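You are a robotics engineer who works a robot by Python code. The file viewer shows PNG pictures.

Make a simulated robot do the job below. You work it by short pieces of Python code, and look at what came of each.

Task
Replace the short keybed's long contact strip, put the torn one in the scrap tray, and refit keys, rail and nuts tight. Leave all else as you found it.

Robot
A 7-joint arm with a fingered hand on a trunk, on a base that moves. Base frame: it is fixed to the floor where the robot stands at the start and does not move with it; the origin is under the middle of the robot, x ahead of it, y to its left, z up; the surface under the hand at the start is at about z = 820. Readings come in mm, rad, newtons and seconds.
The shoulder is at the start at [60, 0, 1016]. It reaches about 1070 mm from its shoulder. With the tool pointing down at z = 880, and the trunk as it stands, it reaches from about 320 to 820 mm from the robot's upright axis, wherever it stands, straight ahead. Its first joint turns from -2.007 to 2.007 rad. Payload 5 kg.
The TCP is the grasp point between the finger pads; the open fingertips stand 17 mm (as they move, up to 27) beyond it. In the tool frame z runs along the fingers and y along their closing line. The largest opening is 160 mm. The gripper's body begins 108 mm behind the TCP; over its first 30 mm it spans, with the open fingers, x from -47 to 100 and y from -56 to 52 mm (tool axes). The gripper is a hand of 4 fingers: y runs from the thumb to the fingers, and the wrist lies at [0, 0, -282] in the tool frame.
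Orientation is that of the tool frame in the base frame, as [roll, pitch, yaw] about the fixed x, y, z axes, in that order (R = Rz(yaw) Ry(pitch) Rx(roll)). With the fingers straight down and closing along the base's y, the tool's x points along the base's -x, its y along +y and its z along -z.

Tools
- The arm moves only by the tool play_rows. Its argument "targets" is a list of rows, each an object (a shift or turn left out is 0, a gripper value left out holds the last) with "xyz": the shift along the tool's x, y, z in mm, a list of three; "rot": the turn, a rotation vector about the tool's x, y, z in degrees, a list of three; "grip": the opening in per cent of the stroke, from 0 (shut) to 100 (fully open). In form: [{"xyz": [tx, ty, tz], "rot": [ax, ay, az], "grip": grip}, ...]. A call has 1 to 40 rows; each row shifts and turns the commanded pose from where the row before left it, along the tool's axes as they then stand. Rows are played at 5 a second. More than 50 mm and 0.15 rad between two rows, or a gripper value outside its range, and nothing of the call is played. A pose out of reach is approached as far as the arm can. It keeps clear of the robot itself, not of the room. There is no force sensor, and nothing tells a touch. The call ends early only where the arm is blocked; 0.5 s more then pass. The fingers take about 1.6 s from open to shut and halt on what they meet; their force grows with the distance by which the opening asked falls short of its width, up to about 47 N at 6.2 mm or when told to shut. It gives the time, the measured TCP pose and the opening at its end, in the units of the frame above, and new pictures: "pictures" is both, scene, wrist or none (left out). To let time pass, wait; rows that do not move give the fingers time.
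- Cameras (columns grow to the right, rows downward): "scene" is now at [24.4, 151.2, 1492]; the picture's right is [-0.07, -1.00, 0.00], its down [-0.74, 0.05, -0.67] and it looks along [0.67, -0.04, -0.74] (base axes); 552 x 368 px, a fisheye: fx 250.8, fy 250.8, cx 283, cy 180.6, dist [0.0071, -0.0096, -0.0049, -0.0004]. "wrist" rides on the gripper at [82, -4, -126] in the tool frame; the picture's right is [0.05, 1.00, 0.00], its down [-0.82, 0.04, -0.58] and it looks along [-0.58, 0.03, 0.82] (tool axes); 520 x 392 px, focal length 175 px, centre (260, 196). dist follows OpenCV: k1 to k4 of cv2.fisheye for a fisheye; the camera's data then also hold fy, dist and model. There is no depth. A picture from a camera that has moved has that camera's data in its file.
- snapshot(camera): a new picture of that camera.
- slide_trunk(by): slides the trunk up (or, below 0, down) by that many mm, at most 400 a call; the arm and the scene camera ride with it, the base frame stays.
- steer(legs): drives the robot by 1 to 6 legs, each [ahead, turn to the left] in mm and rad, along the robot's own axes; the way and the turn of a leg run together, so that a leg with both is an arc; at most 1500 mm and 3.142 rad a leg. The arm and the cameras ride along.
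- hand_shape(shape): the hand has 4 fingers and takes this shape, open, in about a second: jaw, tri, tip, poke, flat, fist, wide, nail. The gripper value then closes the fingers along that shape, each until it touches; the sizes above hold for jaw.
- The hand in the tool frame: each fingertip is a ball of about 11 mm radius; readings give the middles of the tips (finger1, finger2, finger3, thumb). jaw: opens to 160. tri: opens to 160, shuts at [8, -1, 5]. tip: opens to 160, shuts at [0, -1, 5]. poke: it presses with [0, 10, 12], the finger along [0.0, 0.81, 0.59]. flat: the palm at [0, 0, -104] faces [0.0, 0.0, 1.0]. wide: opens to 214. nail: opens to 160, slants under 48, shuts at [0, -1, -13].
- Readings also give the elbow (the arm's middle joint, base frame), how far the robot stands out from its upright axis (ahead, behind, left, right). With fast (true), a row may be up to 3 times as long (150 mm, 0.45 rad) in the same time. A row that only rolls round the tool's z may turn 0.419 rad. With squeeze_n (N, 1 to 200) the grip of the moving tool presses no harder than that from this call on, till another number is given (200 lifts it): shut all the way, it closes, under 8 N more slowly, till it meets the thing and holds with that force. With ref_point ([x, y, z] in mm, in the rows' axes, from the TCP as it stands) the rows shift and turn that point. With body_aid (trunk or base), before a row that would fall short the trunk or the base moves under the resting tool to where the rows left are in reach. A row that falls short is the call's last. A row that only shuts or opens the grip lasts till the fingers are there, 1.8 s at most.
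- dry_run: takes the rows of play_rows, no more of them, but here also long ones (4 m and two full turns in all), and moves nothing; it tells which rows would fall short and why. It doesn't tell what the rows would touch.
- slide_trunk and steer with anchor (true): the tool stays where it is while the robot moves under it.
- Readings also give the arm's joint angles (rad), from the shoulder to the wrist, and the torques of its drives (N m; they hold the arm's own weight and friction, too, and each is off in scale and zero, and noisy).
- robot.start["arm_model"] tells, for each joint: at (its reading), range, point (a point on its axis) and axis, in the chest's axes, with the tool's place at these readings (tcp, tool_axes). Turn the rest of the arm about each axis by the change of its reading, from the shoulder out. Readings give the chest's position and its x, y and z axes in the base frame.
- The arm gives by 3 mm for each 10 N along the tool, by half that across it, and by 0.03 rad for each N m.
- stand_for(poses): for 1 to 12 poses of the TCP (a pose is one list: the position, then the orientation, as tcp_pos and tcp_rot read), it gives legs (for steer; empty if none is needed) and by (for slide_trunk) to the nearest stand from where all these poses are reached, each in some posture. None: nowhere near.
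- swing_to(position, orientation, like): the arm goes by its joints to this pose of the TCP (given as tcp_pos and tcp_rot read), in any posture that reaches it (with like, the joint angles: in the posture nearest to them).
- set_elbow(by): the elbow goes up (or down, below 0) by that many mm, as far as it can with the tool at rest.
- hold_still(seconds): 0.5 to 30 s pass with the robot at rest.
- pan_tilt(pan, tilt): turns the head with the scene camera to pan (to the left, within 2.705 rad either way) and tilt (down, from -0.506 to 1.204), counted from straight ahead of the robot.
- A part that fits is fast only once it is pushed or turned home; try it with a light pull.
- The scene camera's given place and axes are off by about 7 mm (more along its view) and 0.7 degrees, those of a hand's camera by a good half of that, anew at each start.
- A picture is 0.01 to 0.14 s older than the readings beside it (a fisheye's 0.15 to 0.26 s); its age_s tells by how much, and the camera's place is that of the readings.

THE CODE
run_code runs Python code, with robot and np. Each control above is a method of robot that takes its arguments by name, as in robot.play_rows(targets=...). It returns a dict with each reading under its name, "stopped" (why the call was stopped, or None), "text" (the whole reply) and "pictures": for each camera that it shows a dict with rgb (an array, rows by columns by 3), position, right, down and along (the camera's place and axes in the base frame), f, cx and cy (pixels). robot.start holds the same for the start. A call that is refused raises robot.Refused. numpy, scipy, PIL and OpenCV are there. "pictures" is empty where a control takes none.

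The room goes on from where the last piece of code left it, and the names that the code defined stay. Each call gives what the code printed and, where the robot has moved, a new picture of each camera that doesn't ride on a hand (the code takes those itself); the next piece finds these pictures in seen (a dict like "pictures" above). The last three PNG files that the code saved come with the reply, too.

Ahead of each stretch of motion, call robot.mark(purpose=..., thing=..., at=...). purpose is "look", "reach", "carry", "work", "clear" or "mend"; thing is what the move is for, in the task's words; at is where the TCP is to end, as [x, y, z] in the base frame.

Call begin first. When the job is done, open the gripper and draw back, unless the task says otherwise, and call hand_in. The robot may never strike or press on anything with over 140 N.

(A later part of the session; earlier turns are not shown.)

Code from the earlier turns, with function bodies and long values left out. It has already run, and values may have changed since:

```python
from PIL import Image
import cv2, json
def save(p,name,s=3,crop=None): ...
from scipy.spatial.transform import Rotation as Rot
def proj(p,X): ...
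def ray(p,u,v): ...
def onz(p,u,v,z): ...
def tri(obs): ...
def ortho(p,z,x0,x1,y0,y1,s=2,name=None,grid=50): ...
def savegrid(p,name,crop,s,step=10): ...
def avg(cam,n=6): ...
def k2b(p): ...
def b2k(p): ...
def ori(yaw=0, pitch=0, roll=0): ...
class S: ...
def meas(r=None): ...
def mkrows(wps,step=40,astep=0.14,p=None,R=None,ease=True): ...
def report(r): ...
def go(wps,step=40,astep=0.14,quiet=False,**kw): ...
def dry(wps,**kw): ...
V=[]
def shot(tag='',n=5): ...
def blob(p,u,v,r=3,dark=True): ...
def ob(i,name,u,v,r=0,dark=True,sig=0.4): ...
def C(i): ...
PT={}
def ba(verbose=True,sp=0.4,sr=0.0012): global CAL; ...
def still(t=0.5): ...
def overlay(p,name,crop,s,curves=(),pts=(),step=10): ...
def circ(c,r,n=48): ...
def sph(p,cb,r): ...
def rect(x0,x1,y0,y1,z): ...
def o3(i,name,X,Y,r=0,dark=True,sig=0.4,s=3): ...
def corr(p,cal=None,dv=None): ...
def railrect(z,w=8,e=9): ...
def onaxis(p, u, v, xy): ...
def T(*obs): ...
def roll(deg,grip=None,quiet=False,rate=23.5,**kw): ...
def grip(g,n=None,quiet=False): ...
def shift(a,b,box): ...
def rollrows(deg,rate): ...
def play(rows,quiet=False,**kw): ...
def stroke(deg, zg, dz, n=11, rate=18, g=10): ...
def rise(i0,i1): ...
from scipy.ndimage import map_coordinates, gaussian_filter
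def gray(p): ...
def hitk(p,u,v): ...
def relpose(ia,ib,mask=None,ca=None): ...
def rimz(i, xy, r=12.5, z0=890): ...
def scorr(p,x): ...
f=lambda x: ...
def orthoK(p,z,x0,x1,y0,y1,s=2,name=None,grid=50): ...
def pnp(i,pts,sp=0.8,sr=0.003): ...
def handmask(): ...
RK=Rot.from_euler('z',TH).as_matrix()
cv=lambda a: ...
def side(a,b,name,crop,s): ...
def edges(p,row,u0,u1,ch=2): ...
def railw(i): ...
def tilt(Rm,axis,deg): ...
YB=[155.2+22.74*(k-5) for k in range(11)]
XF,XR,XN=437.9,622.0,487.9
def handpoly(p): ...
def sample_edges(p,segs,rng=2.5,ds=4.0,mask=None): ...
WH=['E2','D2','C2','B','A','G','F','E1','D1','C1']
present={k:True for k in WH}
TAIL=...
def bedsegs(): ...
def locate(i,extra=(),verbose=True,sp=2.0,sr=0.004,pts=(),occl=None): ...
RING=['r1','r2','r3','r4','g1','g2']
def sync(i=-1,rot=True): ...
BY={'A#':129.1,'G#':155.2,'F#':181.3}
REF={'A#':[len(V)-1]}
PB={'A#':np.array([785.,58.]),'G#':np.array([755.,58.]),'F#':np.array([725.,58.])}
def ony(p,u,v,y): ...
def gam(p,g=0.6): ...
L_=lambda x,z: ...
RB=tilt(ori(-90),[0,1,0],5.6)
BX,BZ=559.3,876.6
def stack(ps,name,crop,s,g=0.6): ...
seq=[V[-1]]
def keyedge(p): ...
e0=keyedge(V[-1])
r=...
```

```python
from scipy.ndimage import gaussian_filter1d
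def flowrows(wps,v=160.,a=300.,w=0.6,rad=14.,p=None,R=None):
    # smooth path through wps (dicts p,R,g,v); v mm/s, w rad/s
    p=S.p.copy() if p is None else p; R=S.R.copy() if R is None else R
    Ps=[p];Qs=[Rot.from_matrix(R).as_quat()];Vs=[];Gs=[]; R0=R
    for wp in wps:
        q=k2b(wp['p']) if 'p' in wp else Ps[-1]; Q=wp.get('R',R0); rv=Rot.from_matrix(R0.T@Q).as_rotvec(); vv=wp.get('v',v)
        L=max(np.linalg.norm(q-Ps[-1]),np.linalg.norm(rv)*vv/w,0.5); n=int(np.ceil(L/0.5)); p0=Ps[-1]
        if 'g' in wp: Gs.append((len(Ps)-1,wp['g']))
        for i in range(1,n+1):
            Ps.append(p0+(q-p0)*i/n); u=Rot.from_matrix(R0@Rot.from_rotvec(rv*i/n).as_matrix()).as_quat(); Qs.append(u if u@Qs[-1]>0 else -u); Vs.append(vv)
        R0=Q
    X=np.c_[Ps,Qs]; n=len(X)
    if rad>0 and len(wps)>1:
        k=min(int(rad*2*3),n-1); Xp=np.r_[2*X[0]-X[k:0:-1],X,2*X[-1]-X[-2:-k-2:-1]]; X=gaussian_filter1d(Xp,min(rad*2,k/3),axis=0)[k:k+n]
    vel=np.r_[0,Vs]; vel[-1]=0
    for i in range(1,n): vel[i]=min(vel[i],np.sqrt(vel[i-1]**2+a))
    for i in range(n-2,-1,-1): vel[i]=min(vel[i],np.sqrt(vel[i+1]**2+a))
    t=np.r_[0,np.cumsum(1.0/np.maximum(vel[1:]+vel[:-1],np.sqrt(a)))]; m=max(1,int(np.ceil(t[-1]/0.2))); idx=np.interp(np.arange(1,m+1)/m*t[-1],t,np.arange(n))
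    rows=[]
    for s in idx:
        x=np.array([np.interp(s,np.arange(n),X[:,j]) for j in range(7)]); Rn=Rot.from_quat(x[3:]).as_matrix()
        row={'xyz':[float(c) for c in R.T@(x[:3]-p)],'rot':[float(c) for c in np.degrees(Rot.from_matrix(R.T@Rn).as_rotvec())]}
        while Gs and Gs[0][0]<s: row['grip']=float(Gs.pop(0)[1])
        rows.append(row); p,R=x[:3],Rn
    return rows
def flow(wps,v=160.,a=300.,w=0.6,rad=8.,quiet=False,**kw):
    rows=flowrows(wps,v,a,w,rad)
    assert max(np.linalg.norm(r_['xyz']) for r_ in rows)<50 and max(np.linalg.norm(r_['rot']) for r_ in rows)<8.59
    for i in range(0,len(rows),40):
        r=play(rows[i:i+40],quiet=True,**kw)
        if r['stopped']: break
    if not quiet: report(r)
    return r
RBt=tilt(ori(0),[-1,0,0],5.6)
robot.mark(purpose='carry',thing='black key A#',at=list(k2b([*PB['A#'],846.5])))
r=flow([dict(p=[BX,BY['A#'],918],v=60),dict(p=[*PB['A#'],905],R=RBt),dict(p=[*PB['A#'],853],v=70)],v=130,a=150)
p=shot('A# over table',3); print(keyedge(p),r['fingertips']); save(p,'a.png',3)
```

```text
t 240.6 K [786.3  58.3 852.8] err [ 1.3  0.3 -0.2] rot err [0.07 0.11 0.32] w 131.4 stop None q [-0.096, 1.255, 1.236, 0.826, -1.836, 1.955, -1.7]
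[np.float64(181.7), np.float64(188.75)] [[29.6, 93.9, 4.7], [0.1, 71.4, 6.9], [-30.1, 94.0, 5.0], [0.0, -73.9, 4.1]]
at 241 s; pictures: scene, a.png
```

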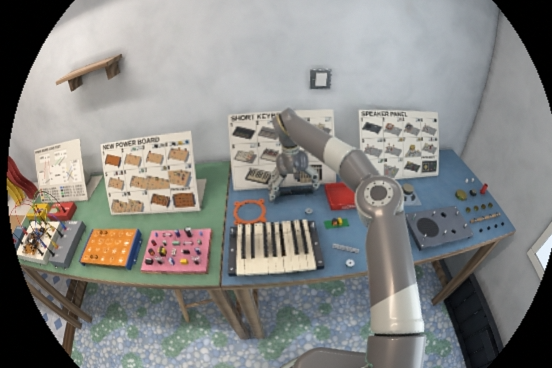

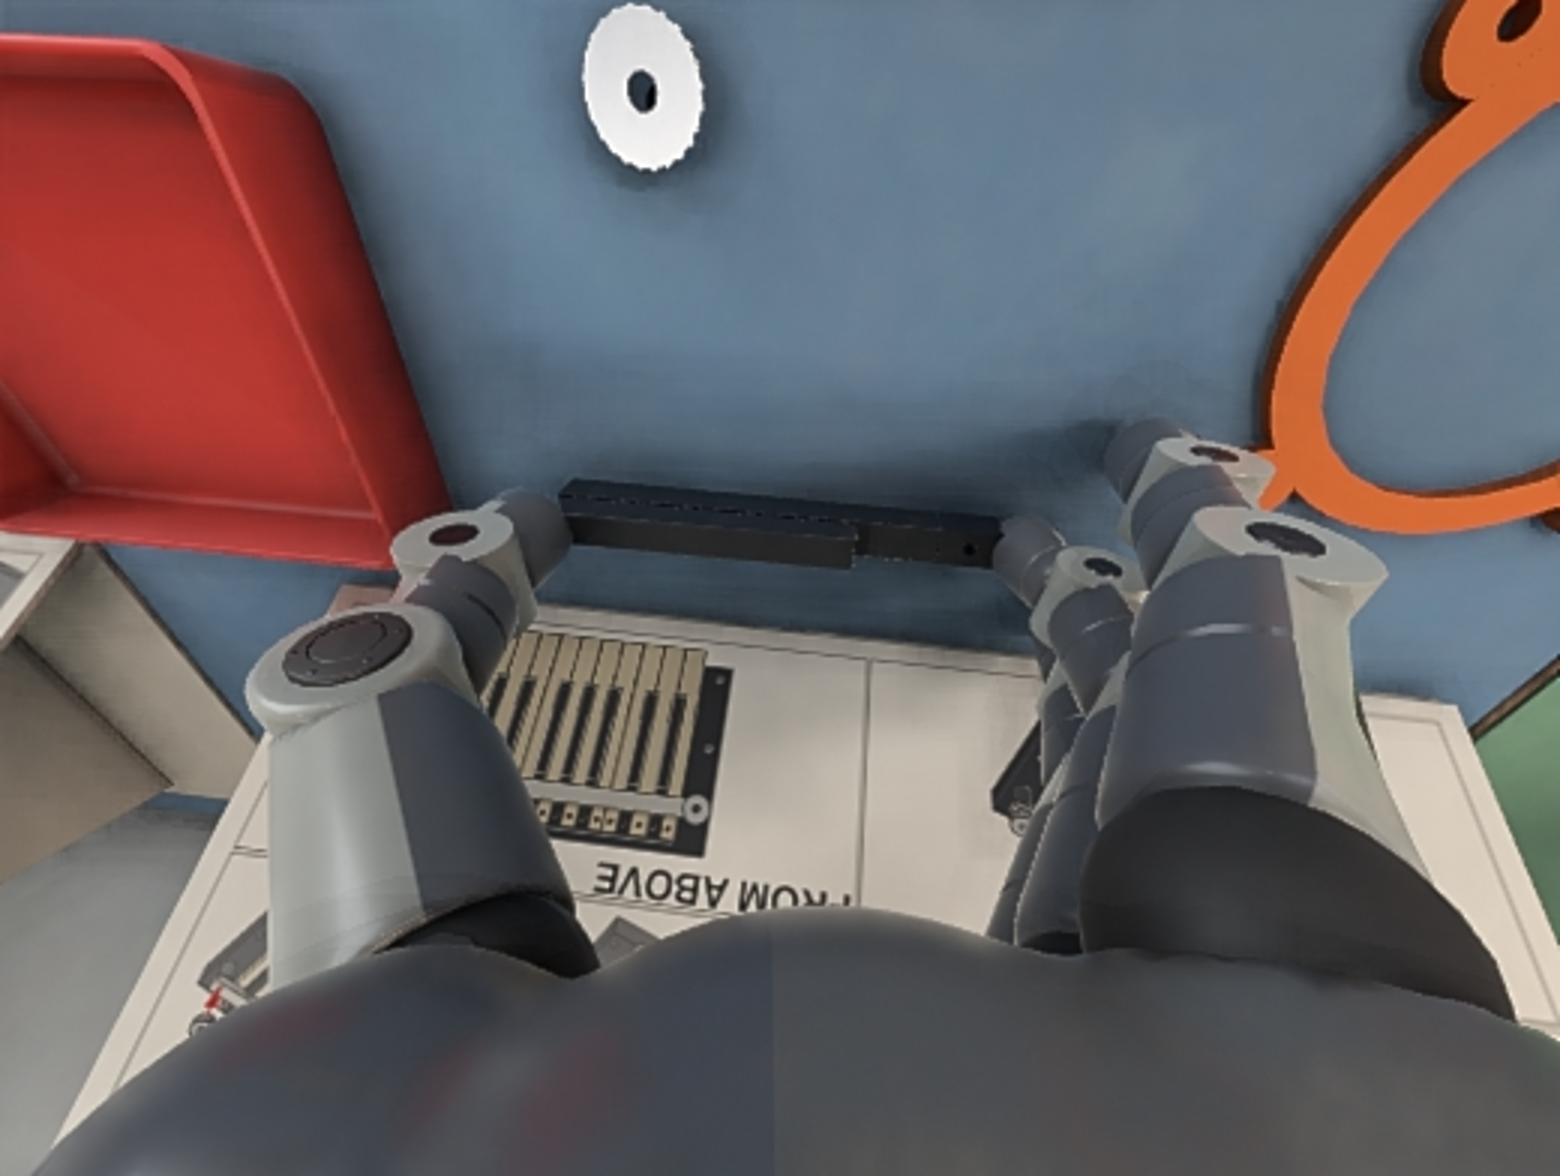

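```python
r=go([dict(p=[*PB['A#'],845.8],R=tilt(ori(0),[-1,0,0],4.8),step=2.4)]); print(r['joint torques'])
p=shot('A# down',2); print(keyedge(p))
robot.mark(purpose='clear',thing='black key A#',at=list(k2b([*PB['A#'],890])))
grip(87); p=shot('A# rel',4); print(keyedge(p)); REF['A#'].append(len(V)-1)
stack(V[-2:],'a.png',(145,145,365,205),7)
```

```text
t 241.7 K [786.1  57.6 846.3] err [ 1.1 -0.4  0.5] rot err [-0.39  0.11  0.2 ] w 131.4 stop None q [-0.087, 1.264, 1.239, 0.838, -1.829, 1.936, -1.682]
[-1.32, -34.79, 5.9, -2.45, -0.04, -0.19, 0.17]
[np.float64(181.7), np.float64(188.8)]
t 243.0 K [786.1  57.7 846.3] err [ 1.1 -0.3  0.5] rot err [-0.33  0.11  0.26] w 139.4 stop None q [-0.087, 1.264, 1.239, 0.838, -1.829, 1.934, -1.682]
   tips [0.0, 78.8, 5.4] [0.3, -81.7, 4.2] tq [-0.63, -34.67, 5.7, -2.2, -0.13, -0.12, 0.25]
[np.float64(180.75), np.float64(187.4)]
at 243 s; pictures: scene, a.png
```

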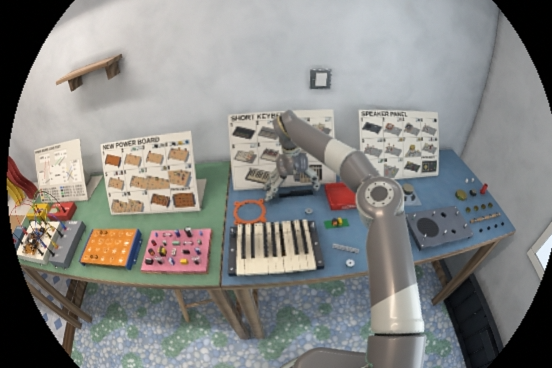

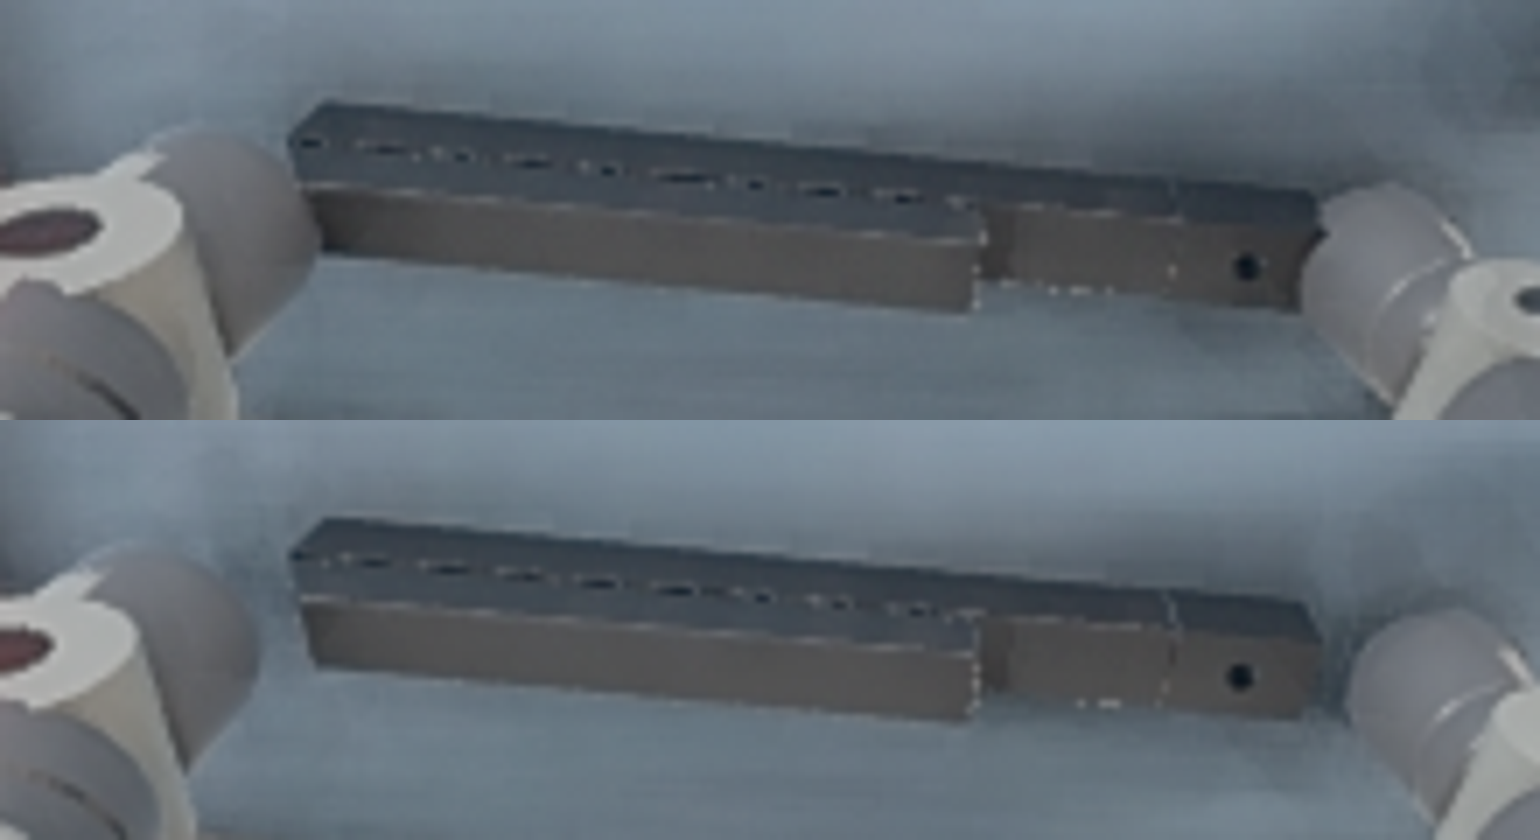

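```python
def black_pick(n):
    robot.mark(purpose='reach',thing='black key '+n,at=list(k2b([BX,BY[n],BZ])))
    k=b2k(S.p)
    flow([dict(p=[k[0],k[1],912],v=120),dict(p=[BX,BY[n],915],R=RB),dict(p=[BX,BY[n],BZ+10],v=90)],v=220,a=400,w=0.72)
    shot(n+' pre',3); locate(-1,pts=RING); sync(-1,rot=False)
    go([dict(p=[BX,BY[n],BZ],step=3.5)])
    shot(n+' open',3); p=locate(-1,pts=RING); e=b2k(p['tp'])-[BX,BY[n],BZ]
    if abs(e[1])>0.7 or abs(e[2])>0.8:
        sync(-1,rot=False); go([dict(p=[BX,BY[n],BZ])]); shot(n+' open',3); p=locate(-1,pts=RING); e=b2k(p['tp'])-[BX,BY[n],BZ]
    REF[n]=[len(V)-1]
    if abs(e[1])>1 or abs(e[2])>1.2: print('off',e); return False
    grip(74,12); shot(n+' grip',3); locate(-1,pts=RING); REF[n].append(len(V)-1); e0=keyedge(V[-1])
    robot.mark(purpose='work',thing='black key '+n,at=list(k2b([BX,BY[n],BZ+19])))
    go([dict(p=[BX,BY[n],BZ+19],step=2.2)]); shot(n+' up',3); e1=keyedge(V[-1]); print(e0,e1)
    stack(V[-2:],'a.png',(145,135,365,215),7)
    return abs(e1[0]-e0[0])<1
ok=black_pick('G#'); print(ok)
```

```text
t 247.3 K [559.6 156.1 887.1] err [0.3 0.9 0.5] rot err [-0.06  0.11  0.01] w 140.0 stop None q [0.216, 1.234, 1.635, 1.676, -1.808, 2.011, 0.463]
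G# pre 184 4 res 0.12 tcp [559.77 155.3  887.62] d [ 0.13 -0.8   0.52] [-0.04 -0.02 -0.03]
t 248.4 K [559.4 154.8 875.9] err [ 0.1 -0.4 -0.7] rot err [-0.06  0.22  0.01] w 140.0 stop None q [0.218, 1.25, 1.623, 1.689, -1.813, 1.991, 0.478]
G# open 179 4 res 0.18 tcp [559.13 154.98 875.99] d [-0.25  0.16  0.09] [-0.09 -0.08 -0.06]
t 249.7 K [559.8 155.  876.4] err [ 0.5 -0.2 -0.2] rot err [0.06 0.11 0.01] w 124.6 stop None q [0.218, 1.25, 1.623, 1.688, -1.812, 1.991, 0.478]
   tips [-0.5, 69.3, 6.7] [0.4, -75.0, 4.7] tq [-1.33, -24.57, 8.61, -0.58, 0.8, 0.22, 0.25]
G# grip 172 4 res 0.11 tcp [559.66 155.08 876.01] d [-0.11  0.09 -0.39] [-0.17 -0.05 -0.03]
t 252.0 K [557.8 155.4 894.9] err [-1.5  0.2 -0.7] rot err [0.06 0.11 0.01] w 128.9 stop None q [0.22, 1.229, 1.644, 1.677, -1.805, 2.021, 0.457]
[np.float64(182.35), np.float64(189.85)] [np.float64(189.25), np.float64(196.05)]
False
at 252 s; pictures: scene, a.png
```

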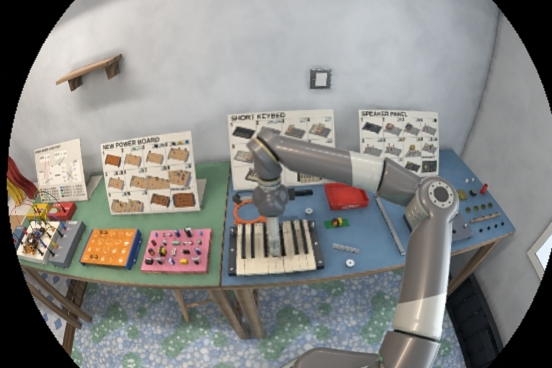

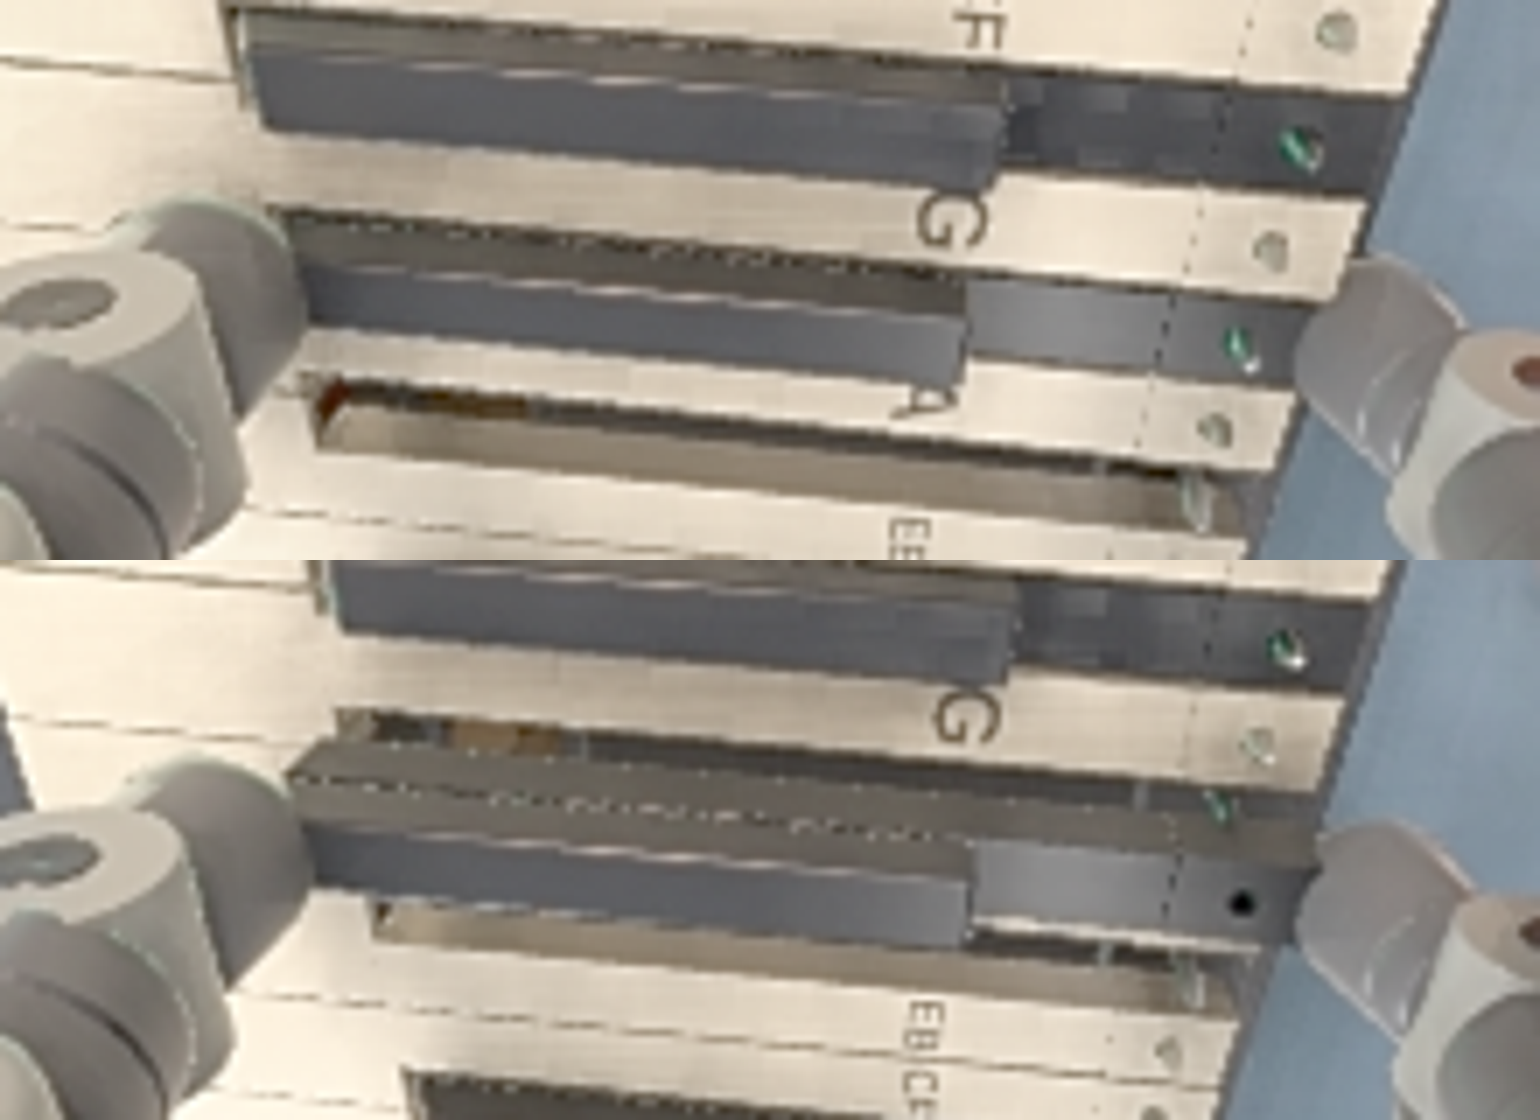

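```python
def black_lay(n):
    robot.mark(purpose='carry',thing='black key '+n,at=list(k2b([*PB[n],845])))
    flow([dict(p=[BX,BY[n],918],v=60),dict(p=[*PB[n],905],R=tilt(ori(0),[-1,0,0],5.0)),dict(p=[*PB[n],852],v=70),dict(p=[*PB[n],845.2],v=18)],v=140,a=170)
    shot(n+' down',2)
    robot.mark(purpose='clear',thing='black key '+n,at=list(k2b([*PB[n],890])))
    grip(87); shot(n+' rel',4); REF[n].append(len(V)-1)
black_lay('G#'); stack(V[-2:],'b.png',(145,135,365,225),7)
ok=black_pick('F#')
```

```text
t 258.5 K [754.6  57.6 845.5] err [-0.4 -0.4  0.3] rot err [-0.02 -0.06  0.37] w 128.9 stop None q [0.019, 1.236, 1.293, 1.052, -1.822, 1.897, -1.559]
t 259.6 K [754.7  57.1 844.3] err [-0.3 -0.9 -0.9] rot err [0.27 0.   0.26] w 137.4 stop None q [0.023, 1.236, 1.297, 1.052, -1.819, 1.894, -1.559]
   tips [0.2, 75.5, 6.7] [0.1, -78.0, 5.8] tq [-0.98, -30.81, 6.55, -1.83, 0.21, -0.08, 0.22]
t 264.0 K [558.5 180.9 884.3] err [-0.8 -0.4 -2.3] rot err [-0.17  0.05 -0.05] w 138.8 stop None q [0.155, 1.246, 1.625, 1.651, -1.82, 2.009, 0.499]
F# pre 188 4 res 0.11 tcp [558.83 181.31 884.48] d [0.38 0.4  0.18] [-0.06 -0.17  0.14]
t 265.0 K [559.3 181.5 877.3] err [-0.   0.2  0.7] rot err [-0.23  0.16  0.06] w 138.8 stop None q [0.157, 1.257, 1.618, 1.66, -1.822, 1.995, 0.508]
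F# open 182 3 res 0.12 tcp [558.98 180.32 876.54] d [-0.31 -1.14 -0.76] [-0.01 -0.17 -0.02]
t 265.4 K [558.7 182.2 877.1] err [-0.6  0.9  0.5] rot err [-0.23  0.16  0.06] w 138.8 stop None q [0.154, 1.255, 1.616, 1.656, -1.822, 1.995, 0.508]
F# open 183 3 res 0.11 tcp [559.12 181.75 876.71] d [ 0.41 -0.45 -0.39] [ 0.01 -0.22  0.02]
t 266.9 K [559.1 182.  877.2] err [-0.2  0.7  0.6] rot err [-0.23  0.16  0.06] w 122.9 stop None q [0.154, 1.255, 1.616, 1.656, -1.822, 1.995, 0.508]
   tips [0.4, 70.0, 6.8] [-0.8, -74.9, 5.4] tq [-1.47, -25.44, 8.5, -1.02, 0.59, 0.14, 0.17]
F# grip 180 3 res 0.11 tcp [559.46 181.91 876.66] d [ 0.41 -0.06 -0.54] [ 0.   -0.26 -0.  ]
t 269.0 K [559.2 183.2 896.5] err [-0.1  1.9  0.9] rot err [-0.23 -0.01 -0.05] w 129.0 stop None q [0.152, 1.22, 1.627, 1.639, -1.798, 2.014, 0.489]
[np.float64(182.85), np.float64(190.2)] [np.float64(189.55), np.float64(197.1)]
at 269 s; pictures: scene, b.png, a.png
```

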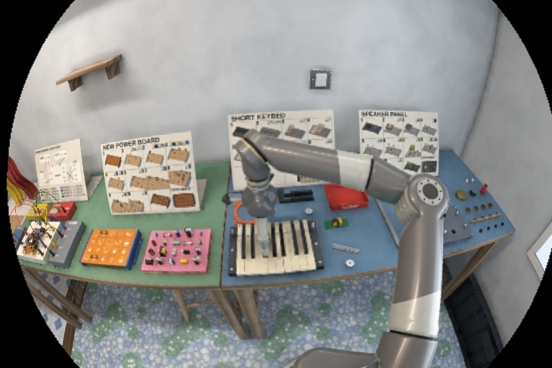

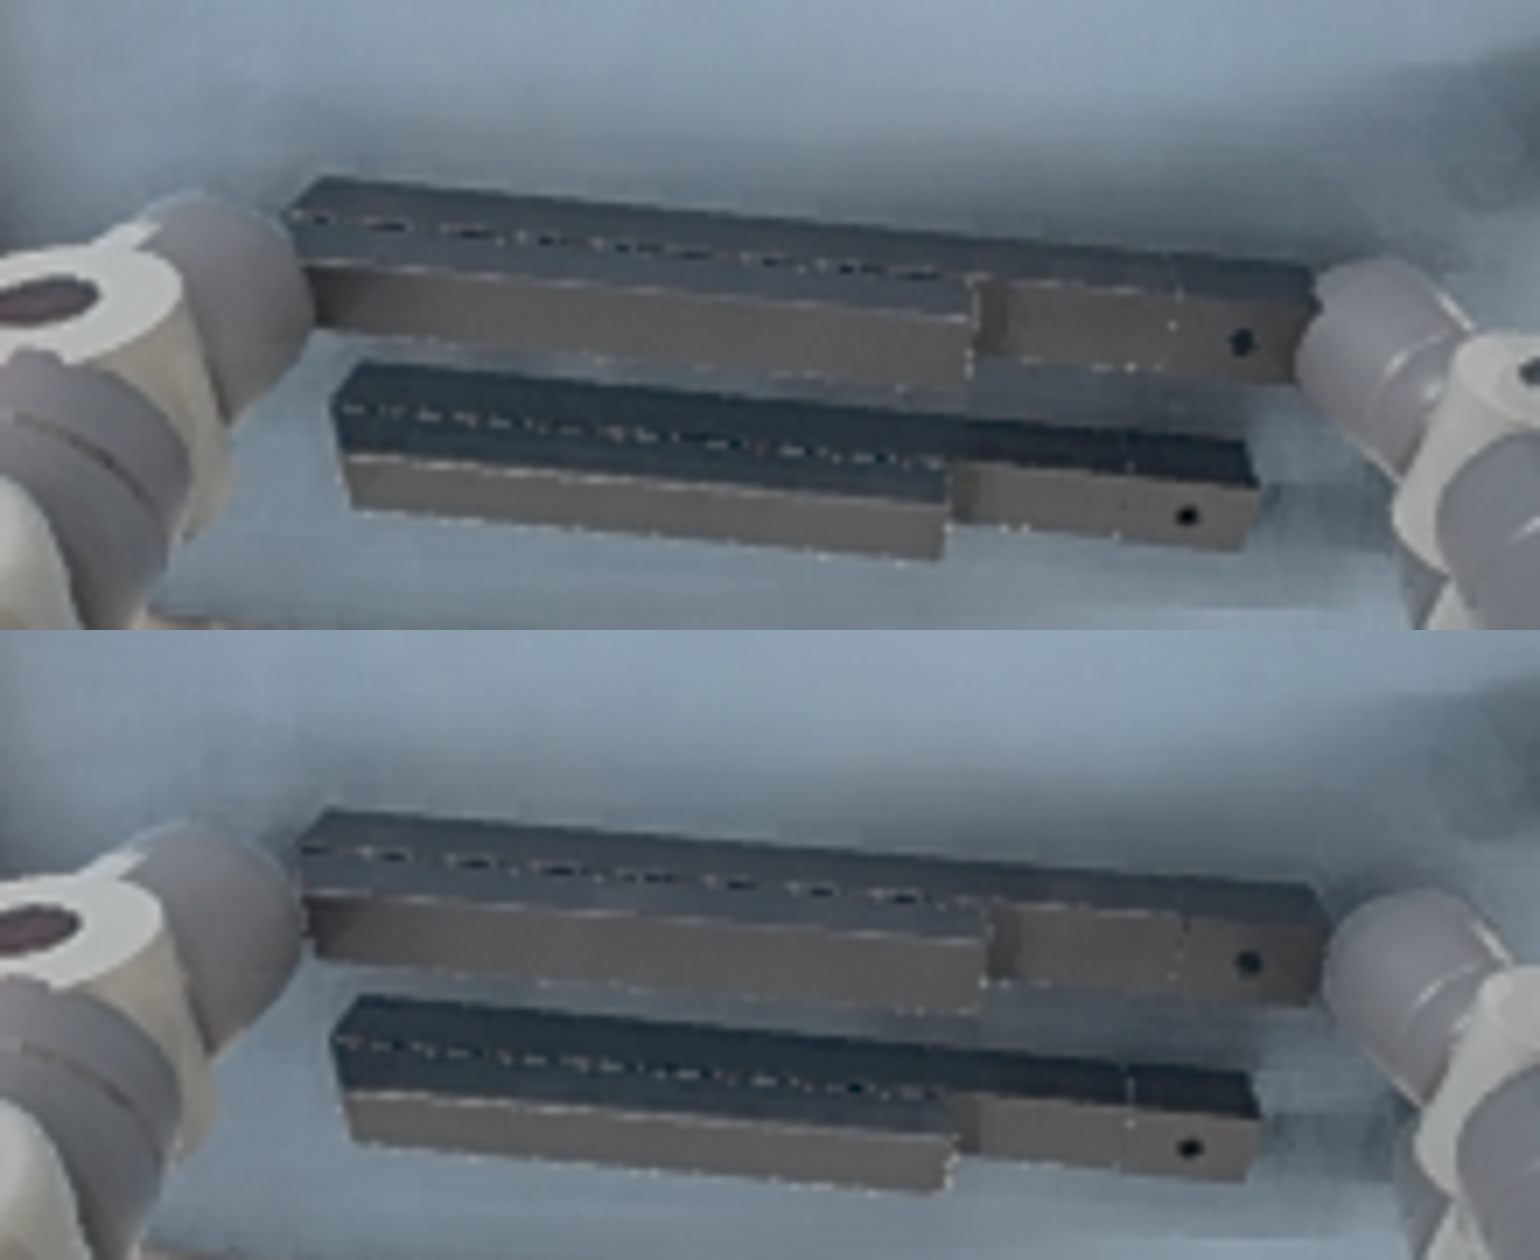

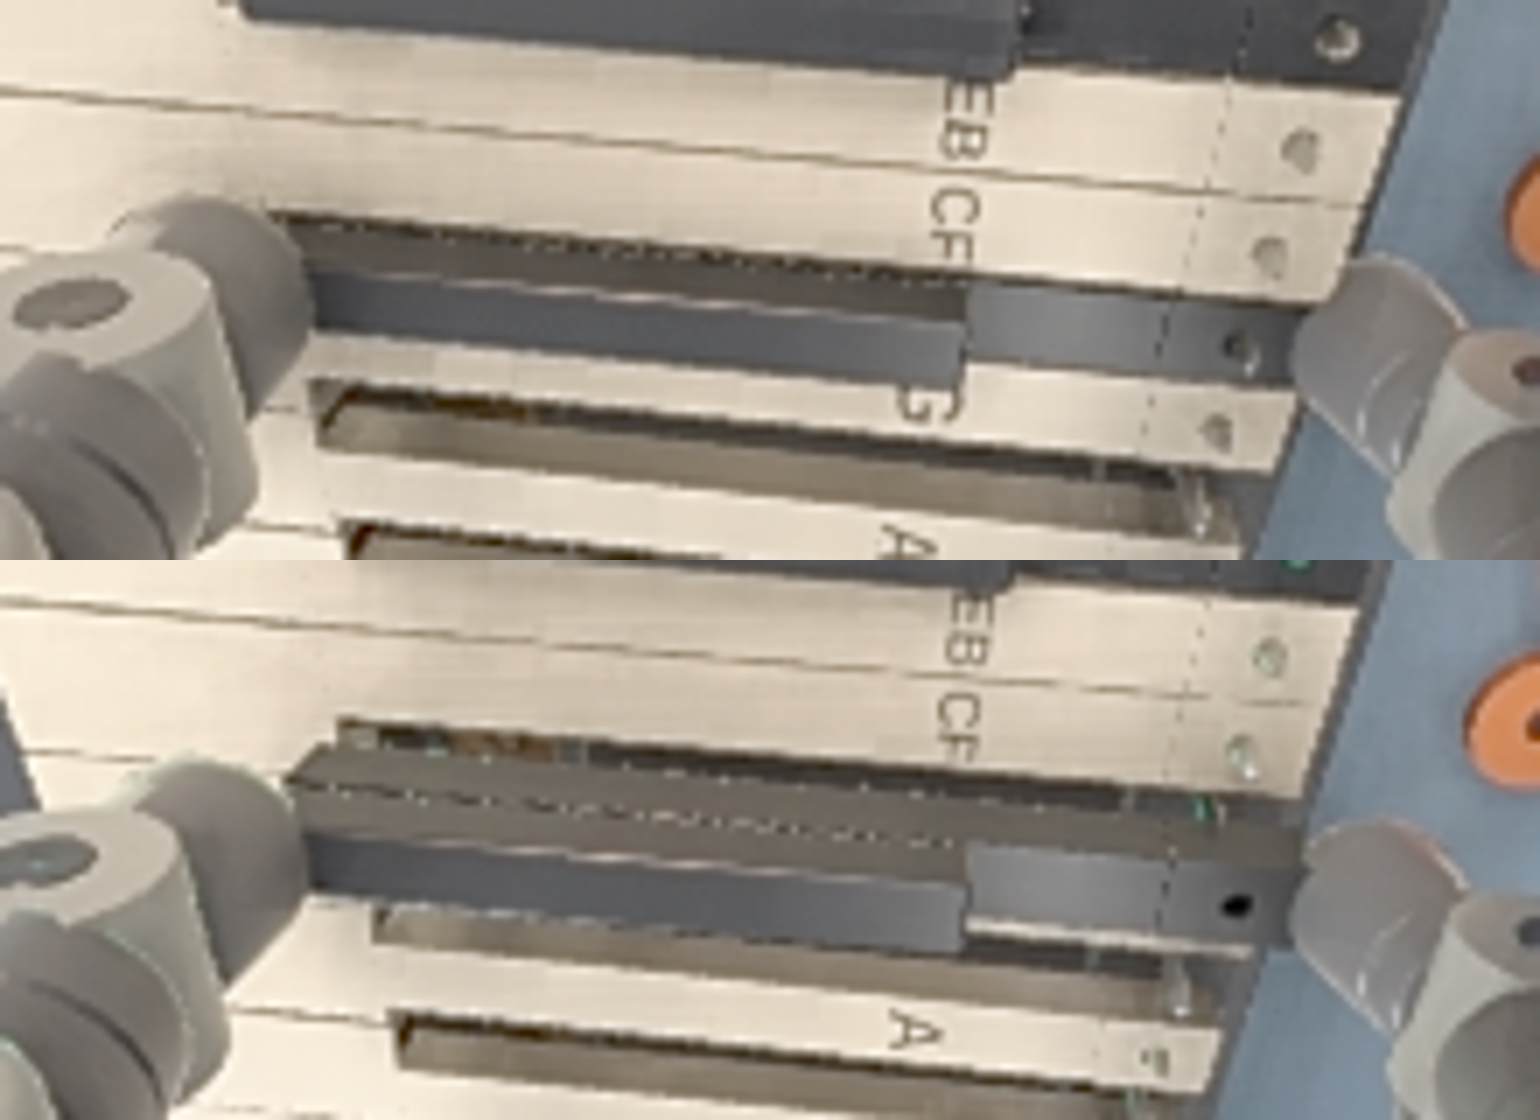

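```python
r=black_lay('F#')
print(S.p, S.last['tcp_pos'] if isinstance(S.last,dict) else S.last)
```

```text
t 275.7 K [724.5  58.8 845.9] err [-0.5  0.8  0.7] rot err [-0.19  0.17  0.15] w 129.0 stop None q [0.096, 1.208, 1.326, 1.215, -1.808, 1.873, -1.461]
t 277.0 K [724.6  58.8 845.8] err [-0.4  0.8  0.6] rot err [-0.13  0.29  0.03] w 141.0 stop None q [0.096, 1.208, 1.326, 1.213, -1.806, 1.871, -1.461]
   tips [0.0, 80.1, 7.0] [-0.6, -81.4, 5.1] tq [-0.98, -31.29, 6.95, -2.42, -0.04, -0.12, 0.19]
[661.44 302.47 845.2 ] [660.8, 303.1, 845.8]
at 277 s; pictures: scene
```

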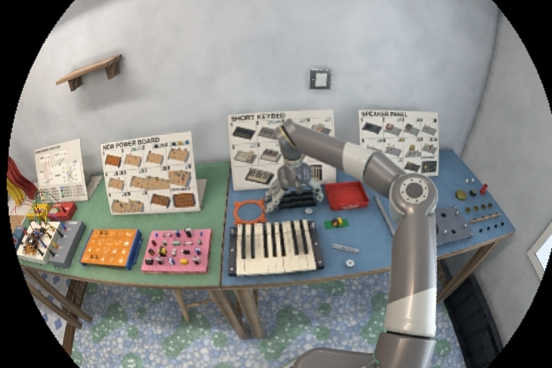

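```python
print(len(V), present, RING, PT.keys())
side(V[-2],V[-1],'a.png',(0,0,520,392),2)
```

```text
80 {'E2': True, 'D2': True, 'C2': True, 'B': True, 'A': True, 'G': True, 'F': True, 'E1': True, 'D1': True, 'C1': True} ['r1', 'r2', 'r3', 'r4', 'g1', 'g2'] dict_keys(['nutL', 'r1', 'r2', 'r3', 'r4', 'scrFL', 'scrFR', 'scrML', 'nutR', 'scrMR', 'g1', 'g2', 'pinA', 'pinB', 'pinC2', 'pinE1', 'pinF', 'pinG', 'baseRR', 'kErr', 'railFR', 'railRR'])
at 277 s; pictures: none, as the robot has not moved
```

```python
print(TAIL, YB, WH)
print(robot.start['arm_model'])
print(S.last['text'])
side(V[-2],V[-1],'a.png',(0,0,520,392),2)
sc=avg('scene',8); savegrid(sc,'b.png',(200,160,400,300),6)
```

```text
{'E2': (41.9, 54), 'D2': (67.5, 82.5), 'C2': (96.5, 109), 'B': (110, 122.5), 'A': (136, 148.3), 'G': (162.2, 174.5), 'F': (188, 200.2), 'E1': (201.2, 214), 'D1': (228, 243), 'C1': (256.5, 268.5)} [41.5, 64.24, 86.97999999999999, 109.72, 132.45999999999998, 155.2, 177.94, 200.67999999999998, 223.42, 246.15999999999997, 268.9] ['E2', 'D2', 'C2', 'B', 'A', 'G', 'F', 'E1', 'D1', 'C1']
{'at': [-0.47194, 0.26913, 0.56269, 1.59453, -0.61209, 1.57411, -0.98088], 'range': [[-1.95477, 1.95477], [-0.31416, 2.70526], [-2.56563, 2.56563], [0.03491, 2.56563], [-2.86234, 2.86234], [-2.86234, 2.86234], [-3.00197, 3.00197]], 'point': [[60.0, -0.2, -99.9], [60.0, -0.2, 0.1], [87.4, 13.8, 112.0], [170.7, 80.0, 364.2], [240.6, 191.6, 370.9], [368.4, 416.9, 304.8], [368.4, 416.9, 234.8]], 'axis': [[0.0, 0.0002, -1.0], [-0.4546, 0.8907, 0.0001], [0.2367, 0.1207, 0.9641], [-0.8426, 0.5195, 0.1419], [0.4779, 0.8428, -0.2475], [-0.4816, 0.7197, -0.5001], [0.0001, 0.0002, -1.0]], 'slides': [False, False, False, False, False, False, False], 'tcp': [368.4, 416.9, 23.0], 'tool_axes': [[-1.0, 0.0, -0.0001],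 [0.0, 1.0, 0.0002], [0.0001, 0.0002, -1.0]]}
time: 277.0
tcp_pos: [660.8, 303.1, 845.8]
tcp_rot: [-3.052, -0.005, -2.792]
width: 141.0
shape: tip
fingertips: [[29.2, 120.1, -10.4], [0.0, 80.1, 7.0], [-30.2, 118.4, -9.9], [-0.6, -81.4, 5.1]]
joint angles: [0.096, 1.208, 1.326, 1.213, -1.806, 1.871, -1.461]
joint torques: [-0.98, -31.29, 6.95, -2.42, -0.04, -0.12, 0.19]
elbow: [426.8, 2.8, 1143.4]
joints allow a turn about the tool's z of: [4.887, -1.396]
trunk travel left (down, up): [-625.0, 365.0]
robot x, y, heading: [2.3, 0.9, 0.002]
stands out: [715.0, 302.0, 442.0, 345.0]
chest position: [-0.1, 0.5, 1016.1]
chest axes: [[1.0, 0.0, -0.0001], [0.0, 1.0, -0.0001], [0.0001, 0.0001, 1.0]]
head pan, tilt: [0.25, 0.7]
at 277 s; pictures: b.png
```

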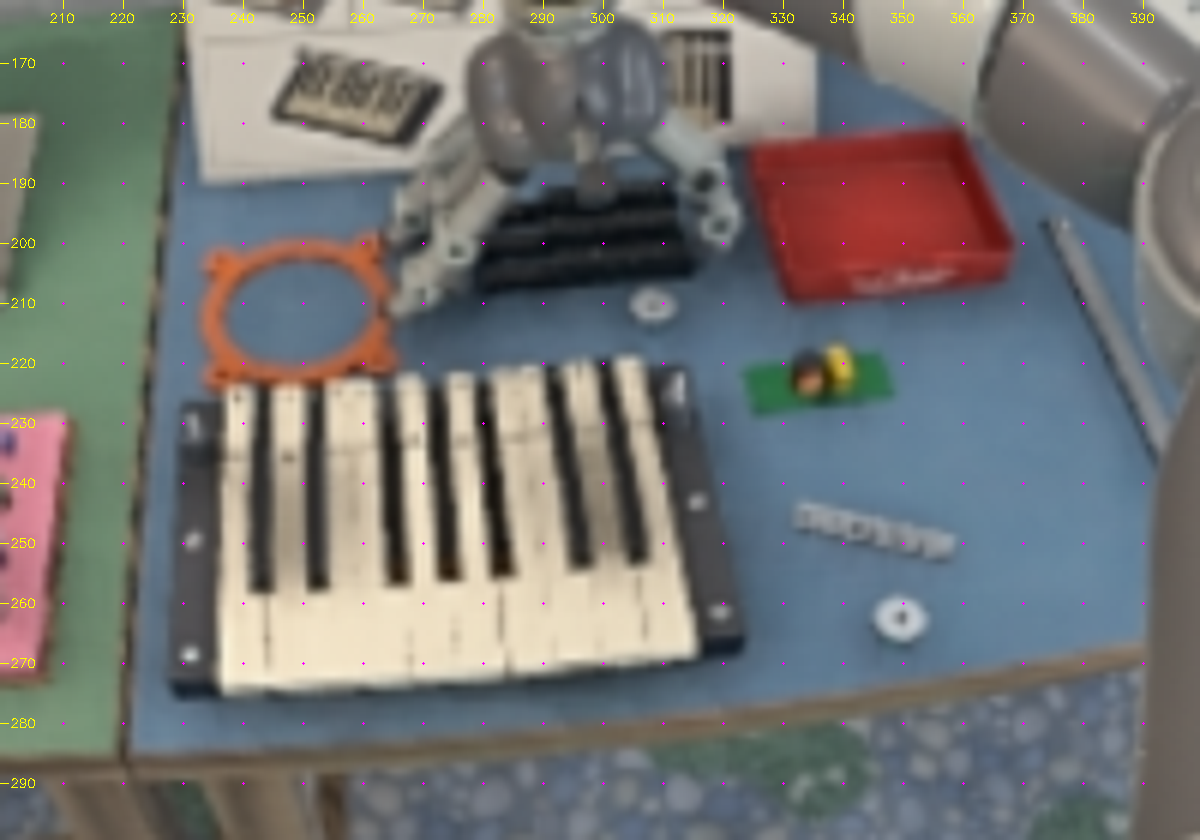

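View /tmp/a.png

```text
The path /tmp/a.png does not exist. Please provide a valid path.
```

```python
import os; print(os.getcwd())
side(gam(V[-2],0.7),gam(V[-1],0.7),'c.png',(0,0,520,392),2)
```

```text
/workdir/runs/start0
at 277 s; pictures: none, as the robot has not moved
```

View /workdir/runs/start0/c.png

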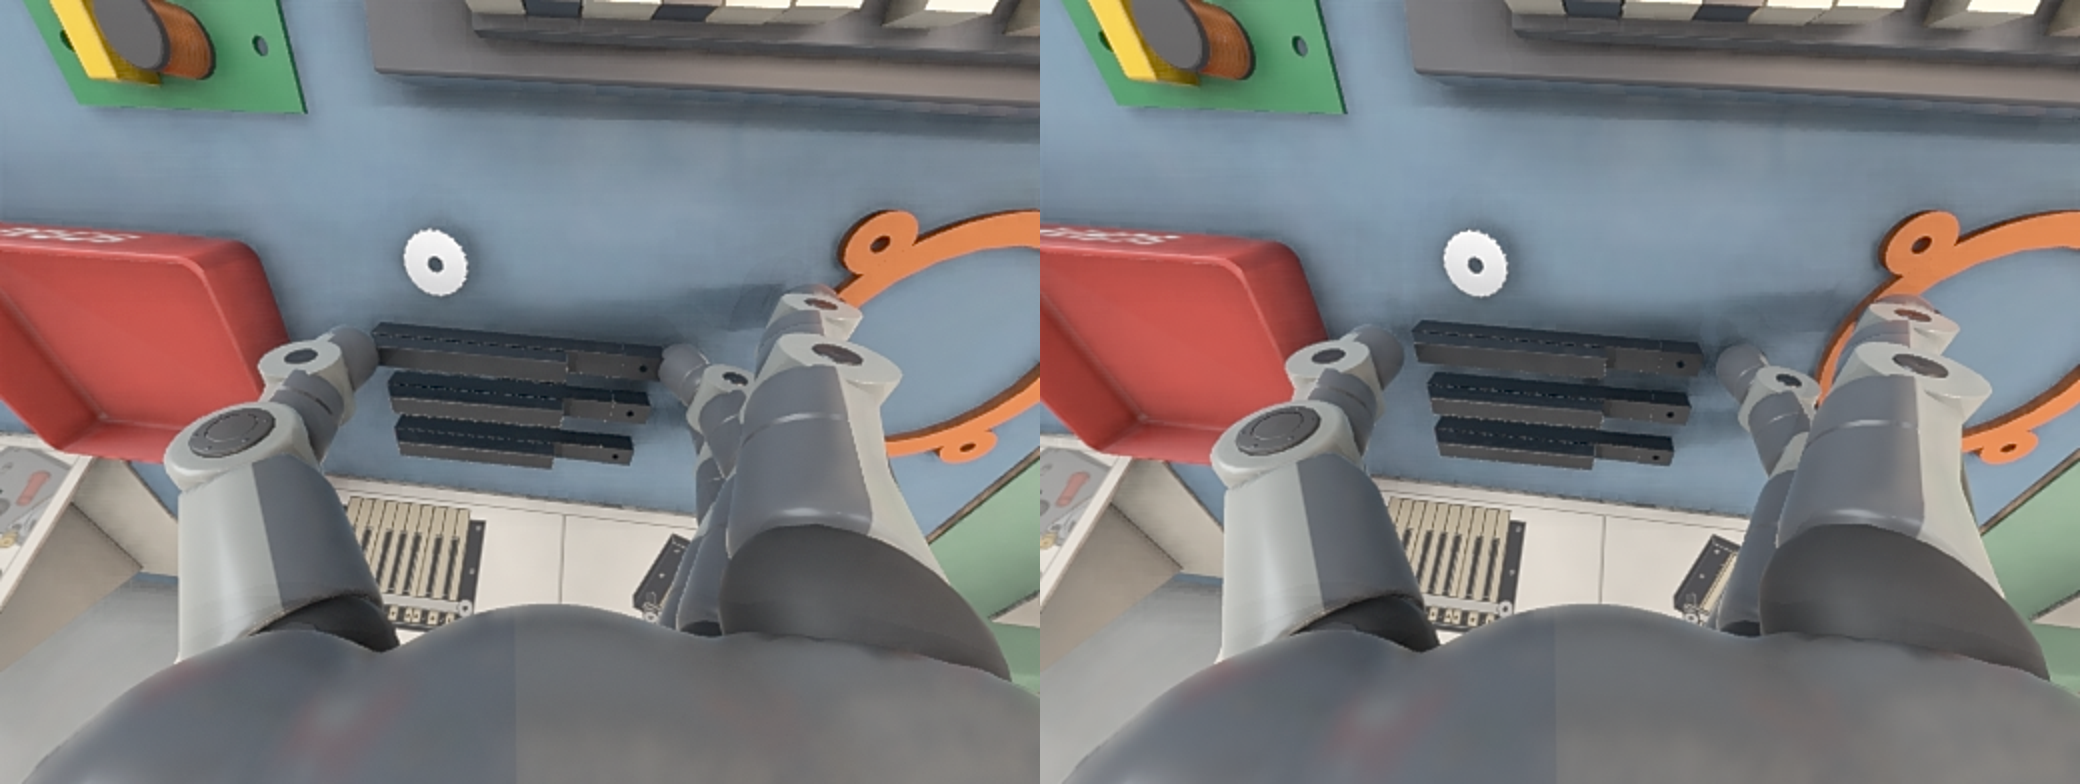

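```python
def wpose(Tt,Tf,At,Af,lean):
    # tool pose (K position, base rotation) that lays the thumb->finger line (tool) on At->Af (K); lean>0 leans the hand toward -y
    Tt,Tf,At,Af=[np.array(a,float) for a in (Tt,Tf,At,Af)]
    u=(Tf-Tt)/np.linalg.norm(Tf-Tt); zt=np.array([0,0,1.]); zt=zt-u*(zt@u); zt/=np.linalg.norm(zt); Bt=np.c_[u,zt,np.cross(u,zt)]
    d=(Af-At)/np.linalg.norm(Af-At); zk=np.array([0,np.sin(np.radians(lean)),-np.cos(np.radians(lean))]); zk=zk-d*(zk@d); zk/=np.linalg.norm(zk); Bk=np.c_[d,zk,np.cross(d,zk)]
    Rk=Bk@Bt.T
    return (At+Af)/2-Rk@((Tt+Tf)/2), RK@Rk
pF,RF=wpose([0,-104,-4],[-30,101,-2],[XF-11.8,190,864.6],[XR+9.7,193.3,864.6],30)
print(pF, b2k(RF[:,0]),b2k(RF[:,1]),b2k(RF[:,2]))
k=b2k(S.p)
dry([dict(p=[k[0],k[1],905]),dict(p=pF+[0,0,55],R=RF),dict(p=pF),dict(p=pF+[0,0,55]),dict(p=pF+[-19,-340,55]),dict(p=pF+[-19,-340,-33]),dict(p=pF+[-19,-425,-33])],step=200,astep=0.5)
```

```text
[528.01 206.18 869.53] [-0.16  0.86  0.49] [0.99 0.14 0.08] [ 0.    0.5  -0.87]
11 every row is in reach
fingertips at the last pose, as now bent (base frame): [[647.0, 43.0, 872.0], [622.0, 10.0, 839.0], [672.0, -3.0, 842.0], [480.0, -67.0, 828.0]]
at 277 s; pictures: scene
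```

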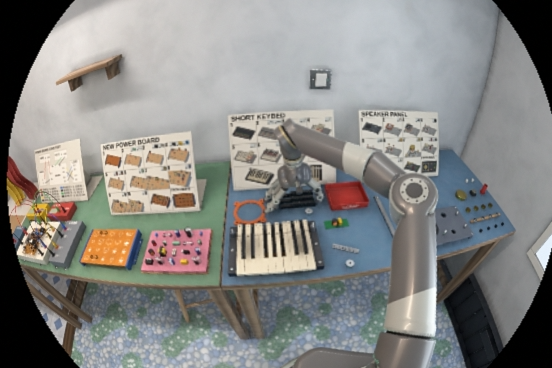

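```python
robot.mark(purpose='clear',thing='black key F#',at=list(k2b([725,58,900])))
k=b2k(S.p)
robot.mark(purpose='reach',thing='white key F',at=list(k2b(pF)))
flow([dict(p=[k[0],k[1],908],v=110),dict(p=pF+[0,0,48],R=RF)],v=220,a=400,w=0.72)
r=robot.hand_shape(shape='wide'); S.last=r; print(r['fingertips'],r['width'])
shot('wide F hover',5); locate(-1,pts=RING)
Image.fromarray(cv2.resize(gam(V[-1],0.8)['rgb'],None,fx=2.5,fy=2.5,interpolation=cv2.INTER_CUBIC)).save('w1.png')
sc=avg('scene',6); savegrid(sc,'s1.png',(200,150,400,300),6)
```

```text
t 280.9 K [528.  207.4 919. ] err [-0.   1.2  1.5] rot err [-0.44  0.14 -0.  ] w 139.2 stop None q [0.45, 1.482, 1.876, 1.95, -1.655, 1.597, 0.559]
[[30.0, 118.0, -12.1], [0.1, 118.2, -10.6], [-30.1, 118.5, -12.1], [-0.6, -117.9, -14.6]] 212.3
wide F hover 209 2 res 0.1 tcp [528.84 207.15 918.65] d [ 0.92 -0.09 -0.25] [ 0.05 -0.13 -0.03]
at 282 s; pictures: scene, w1.png, s1.png
```

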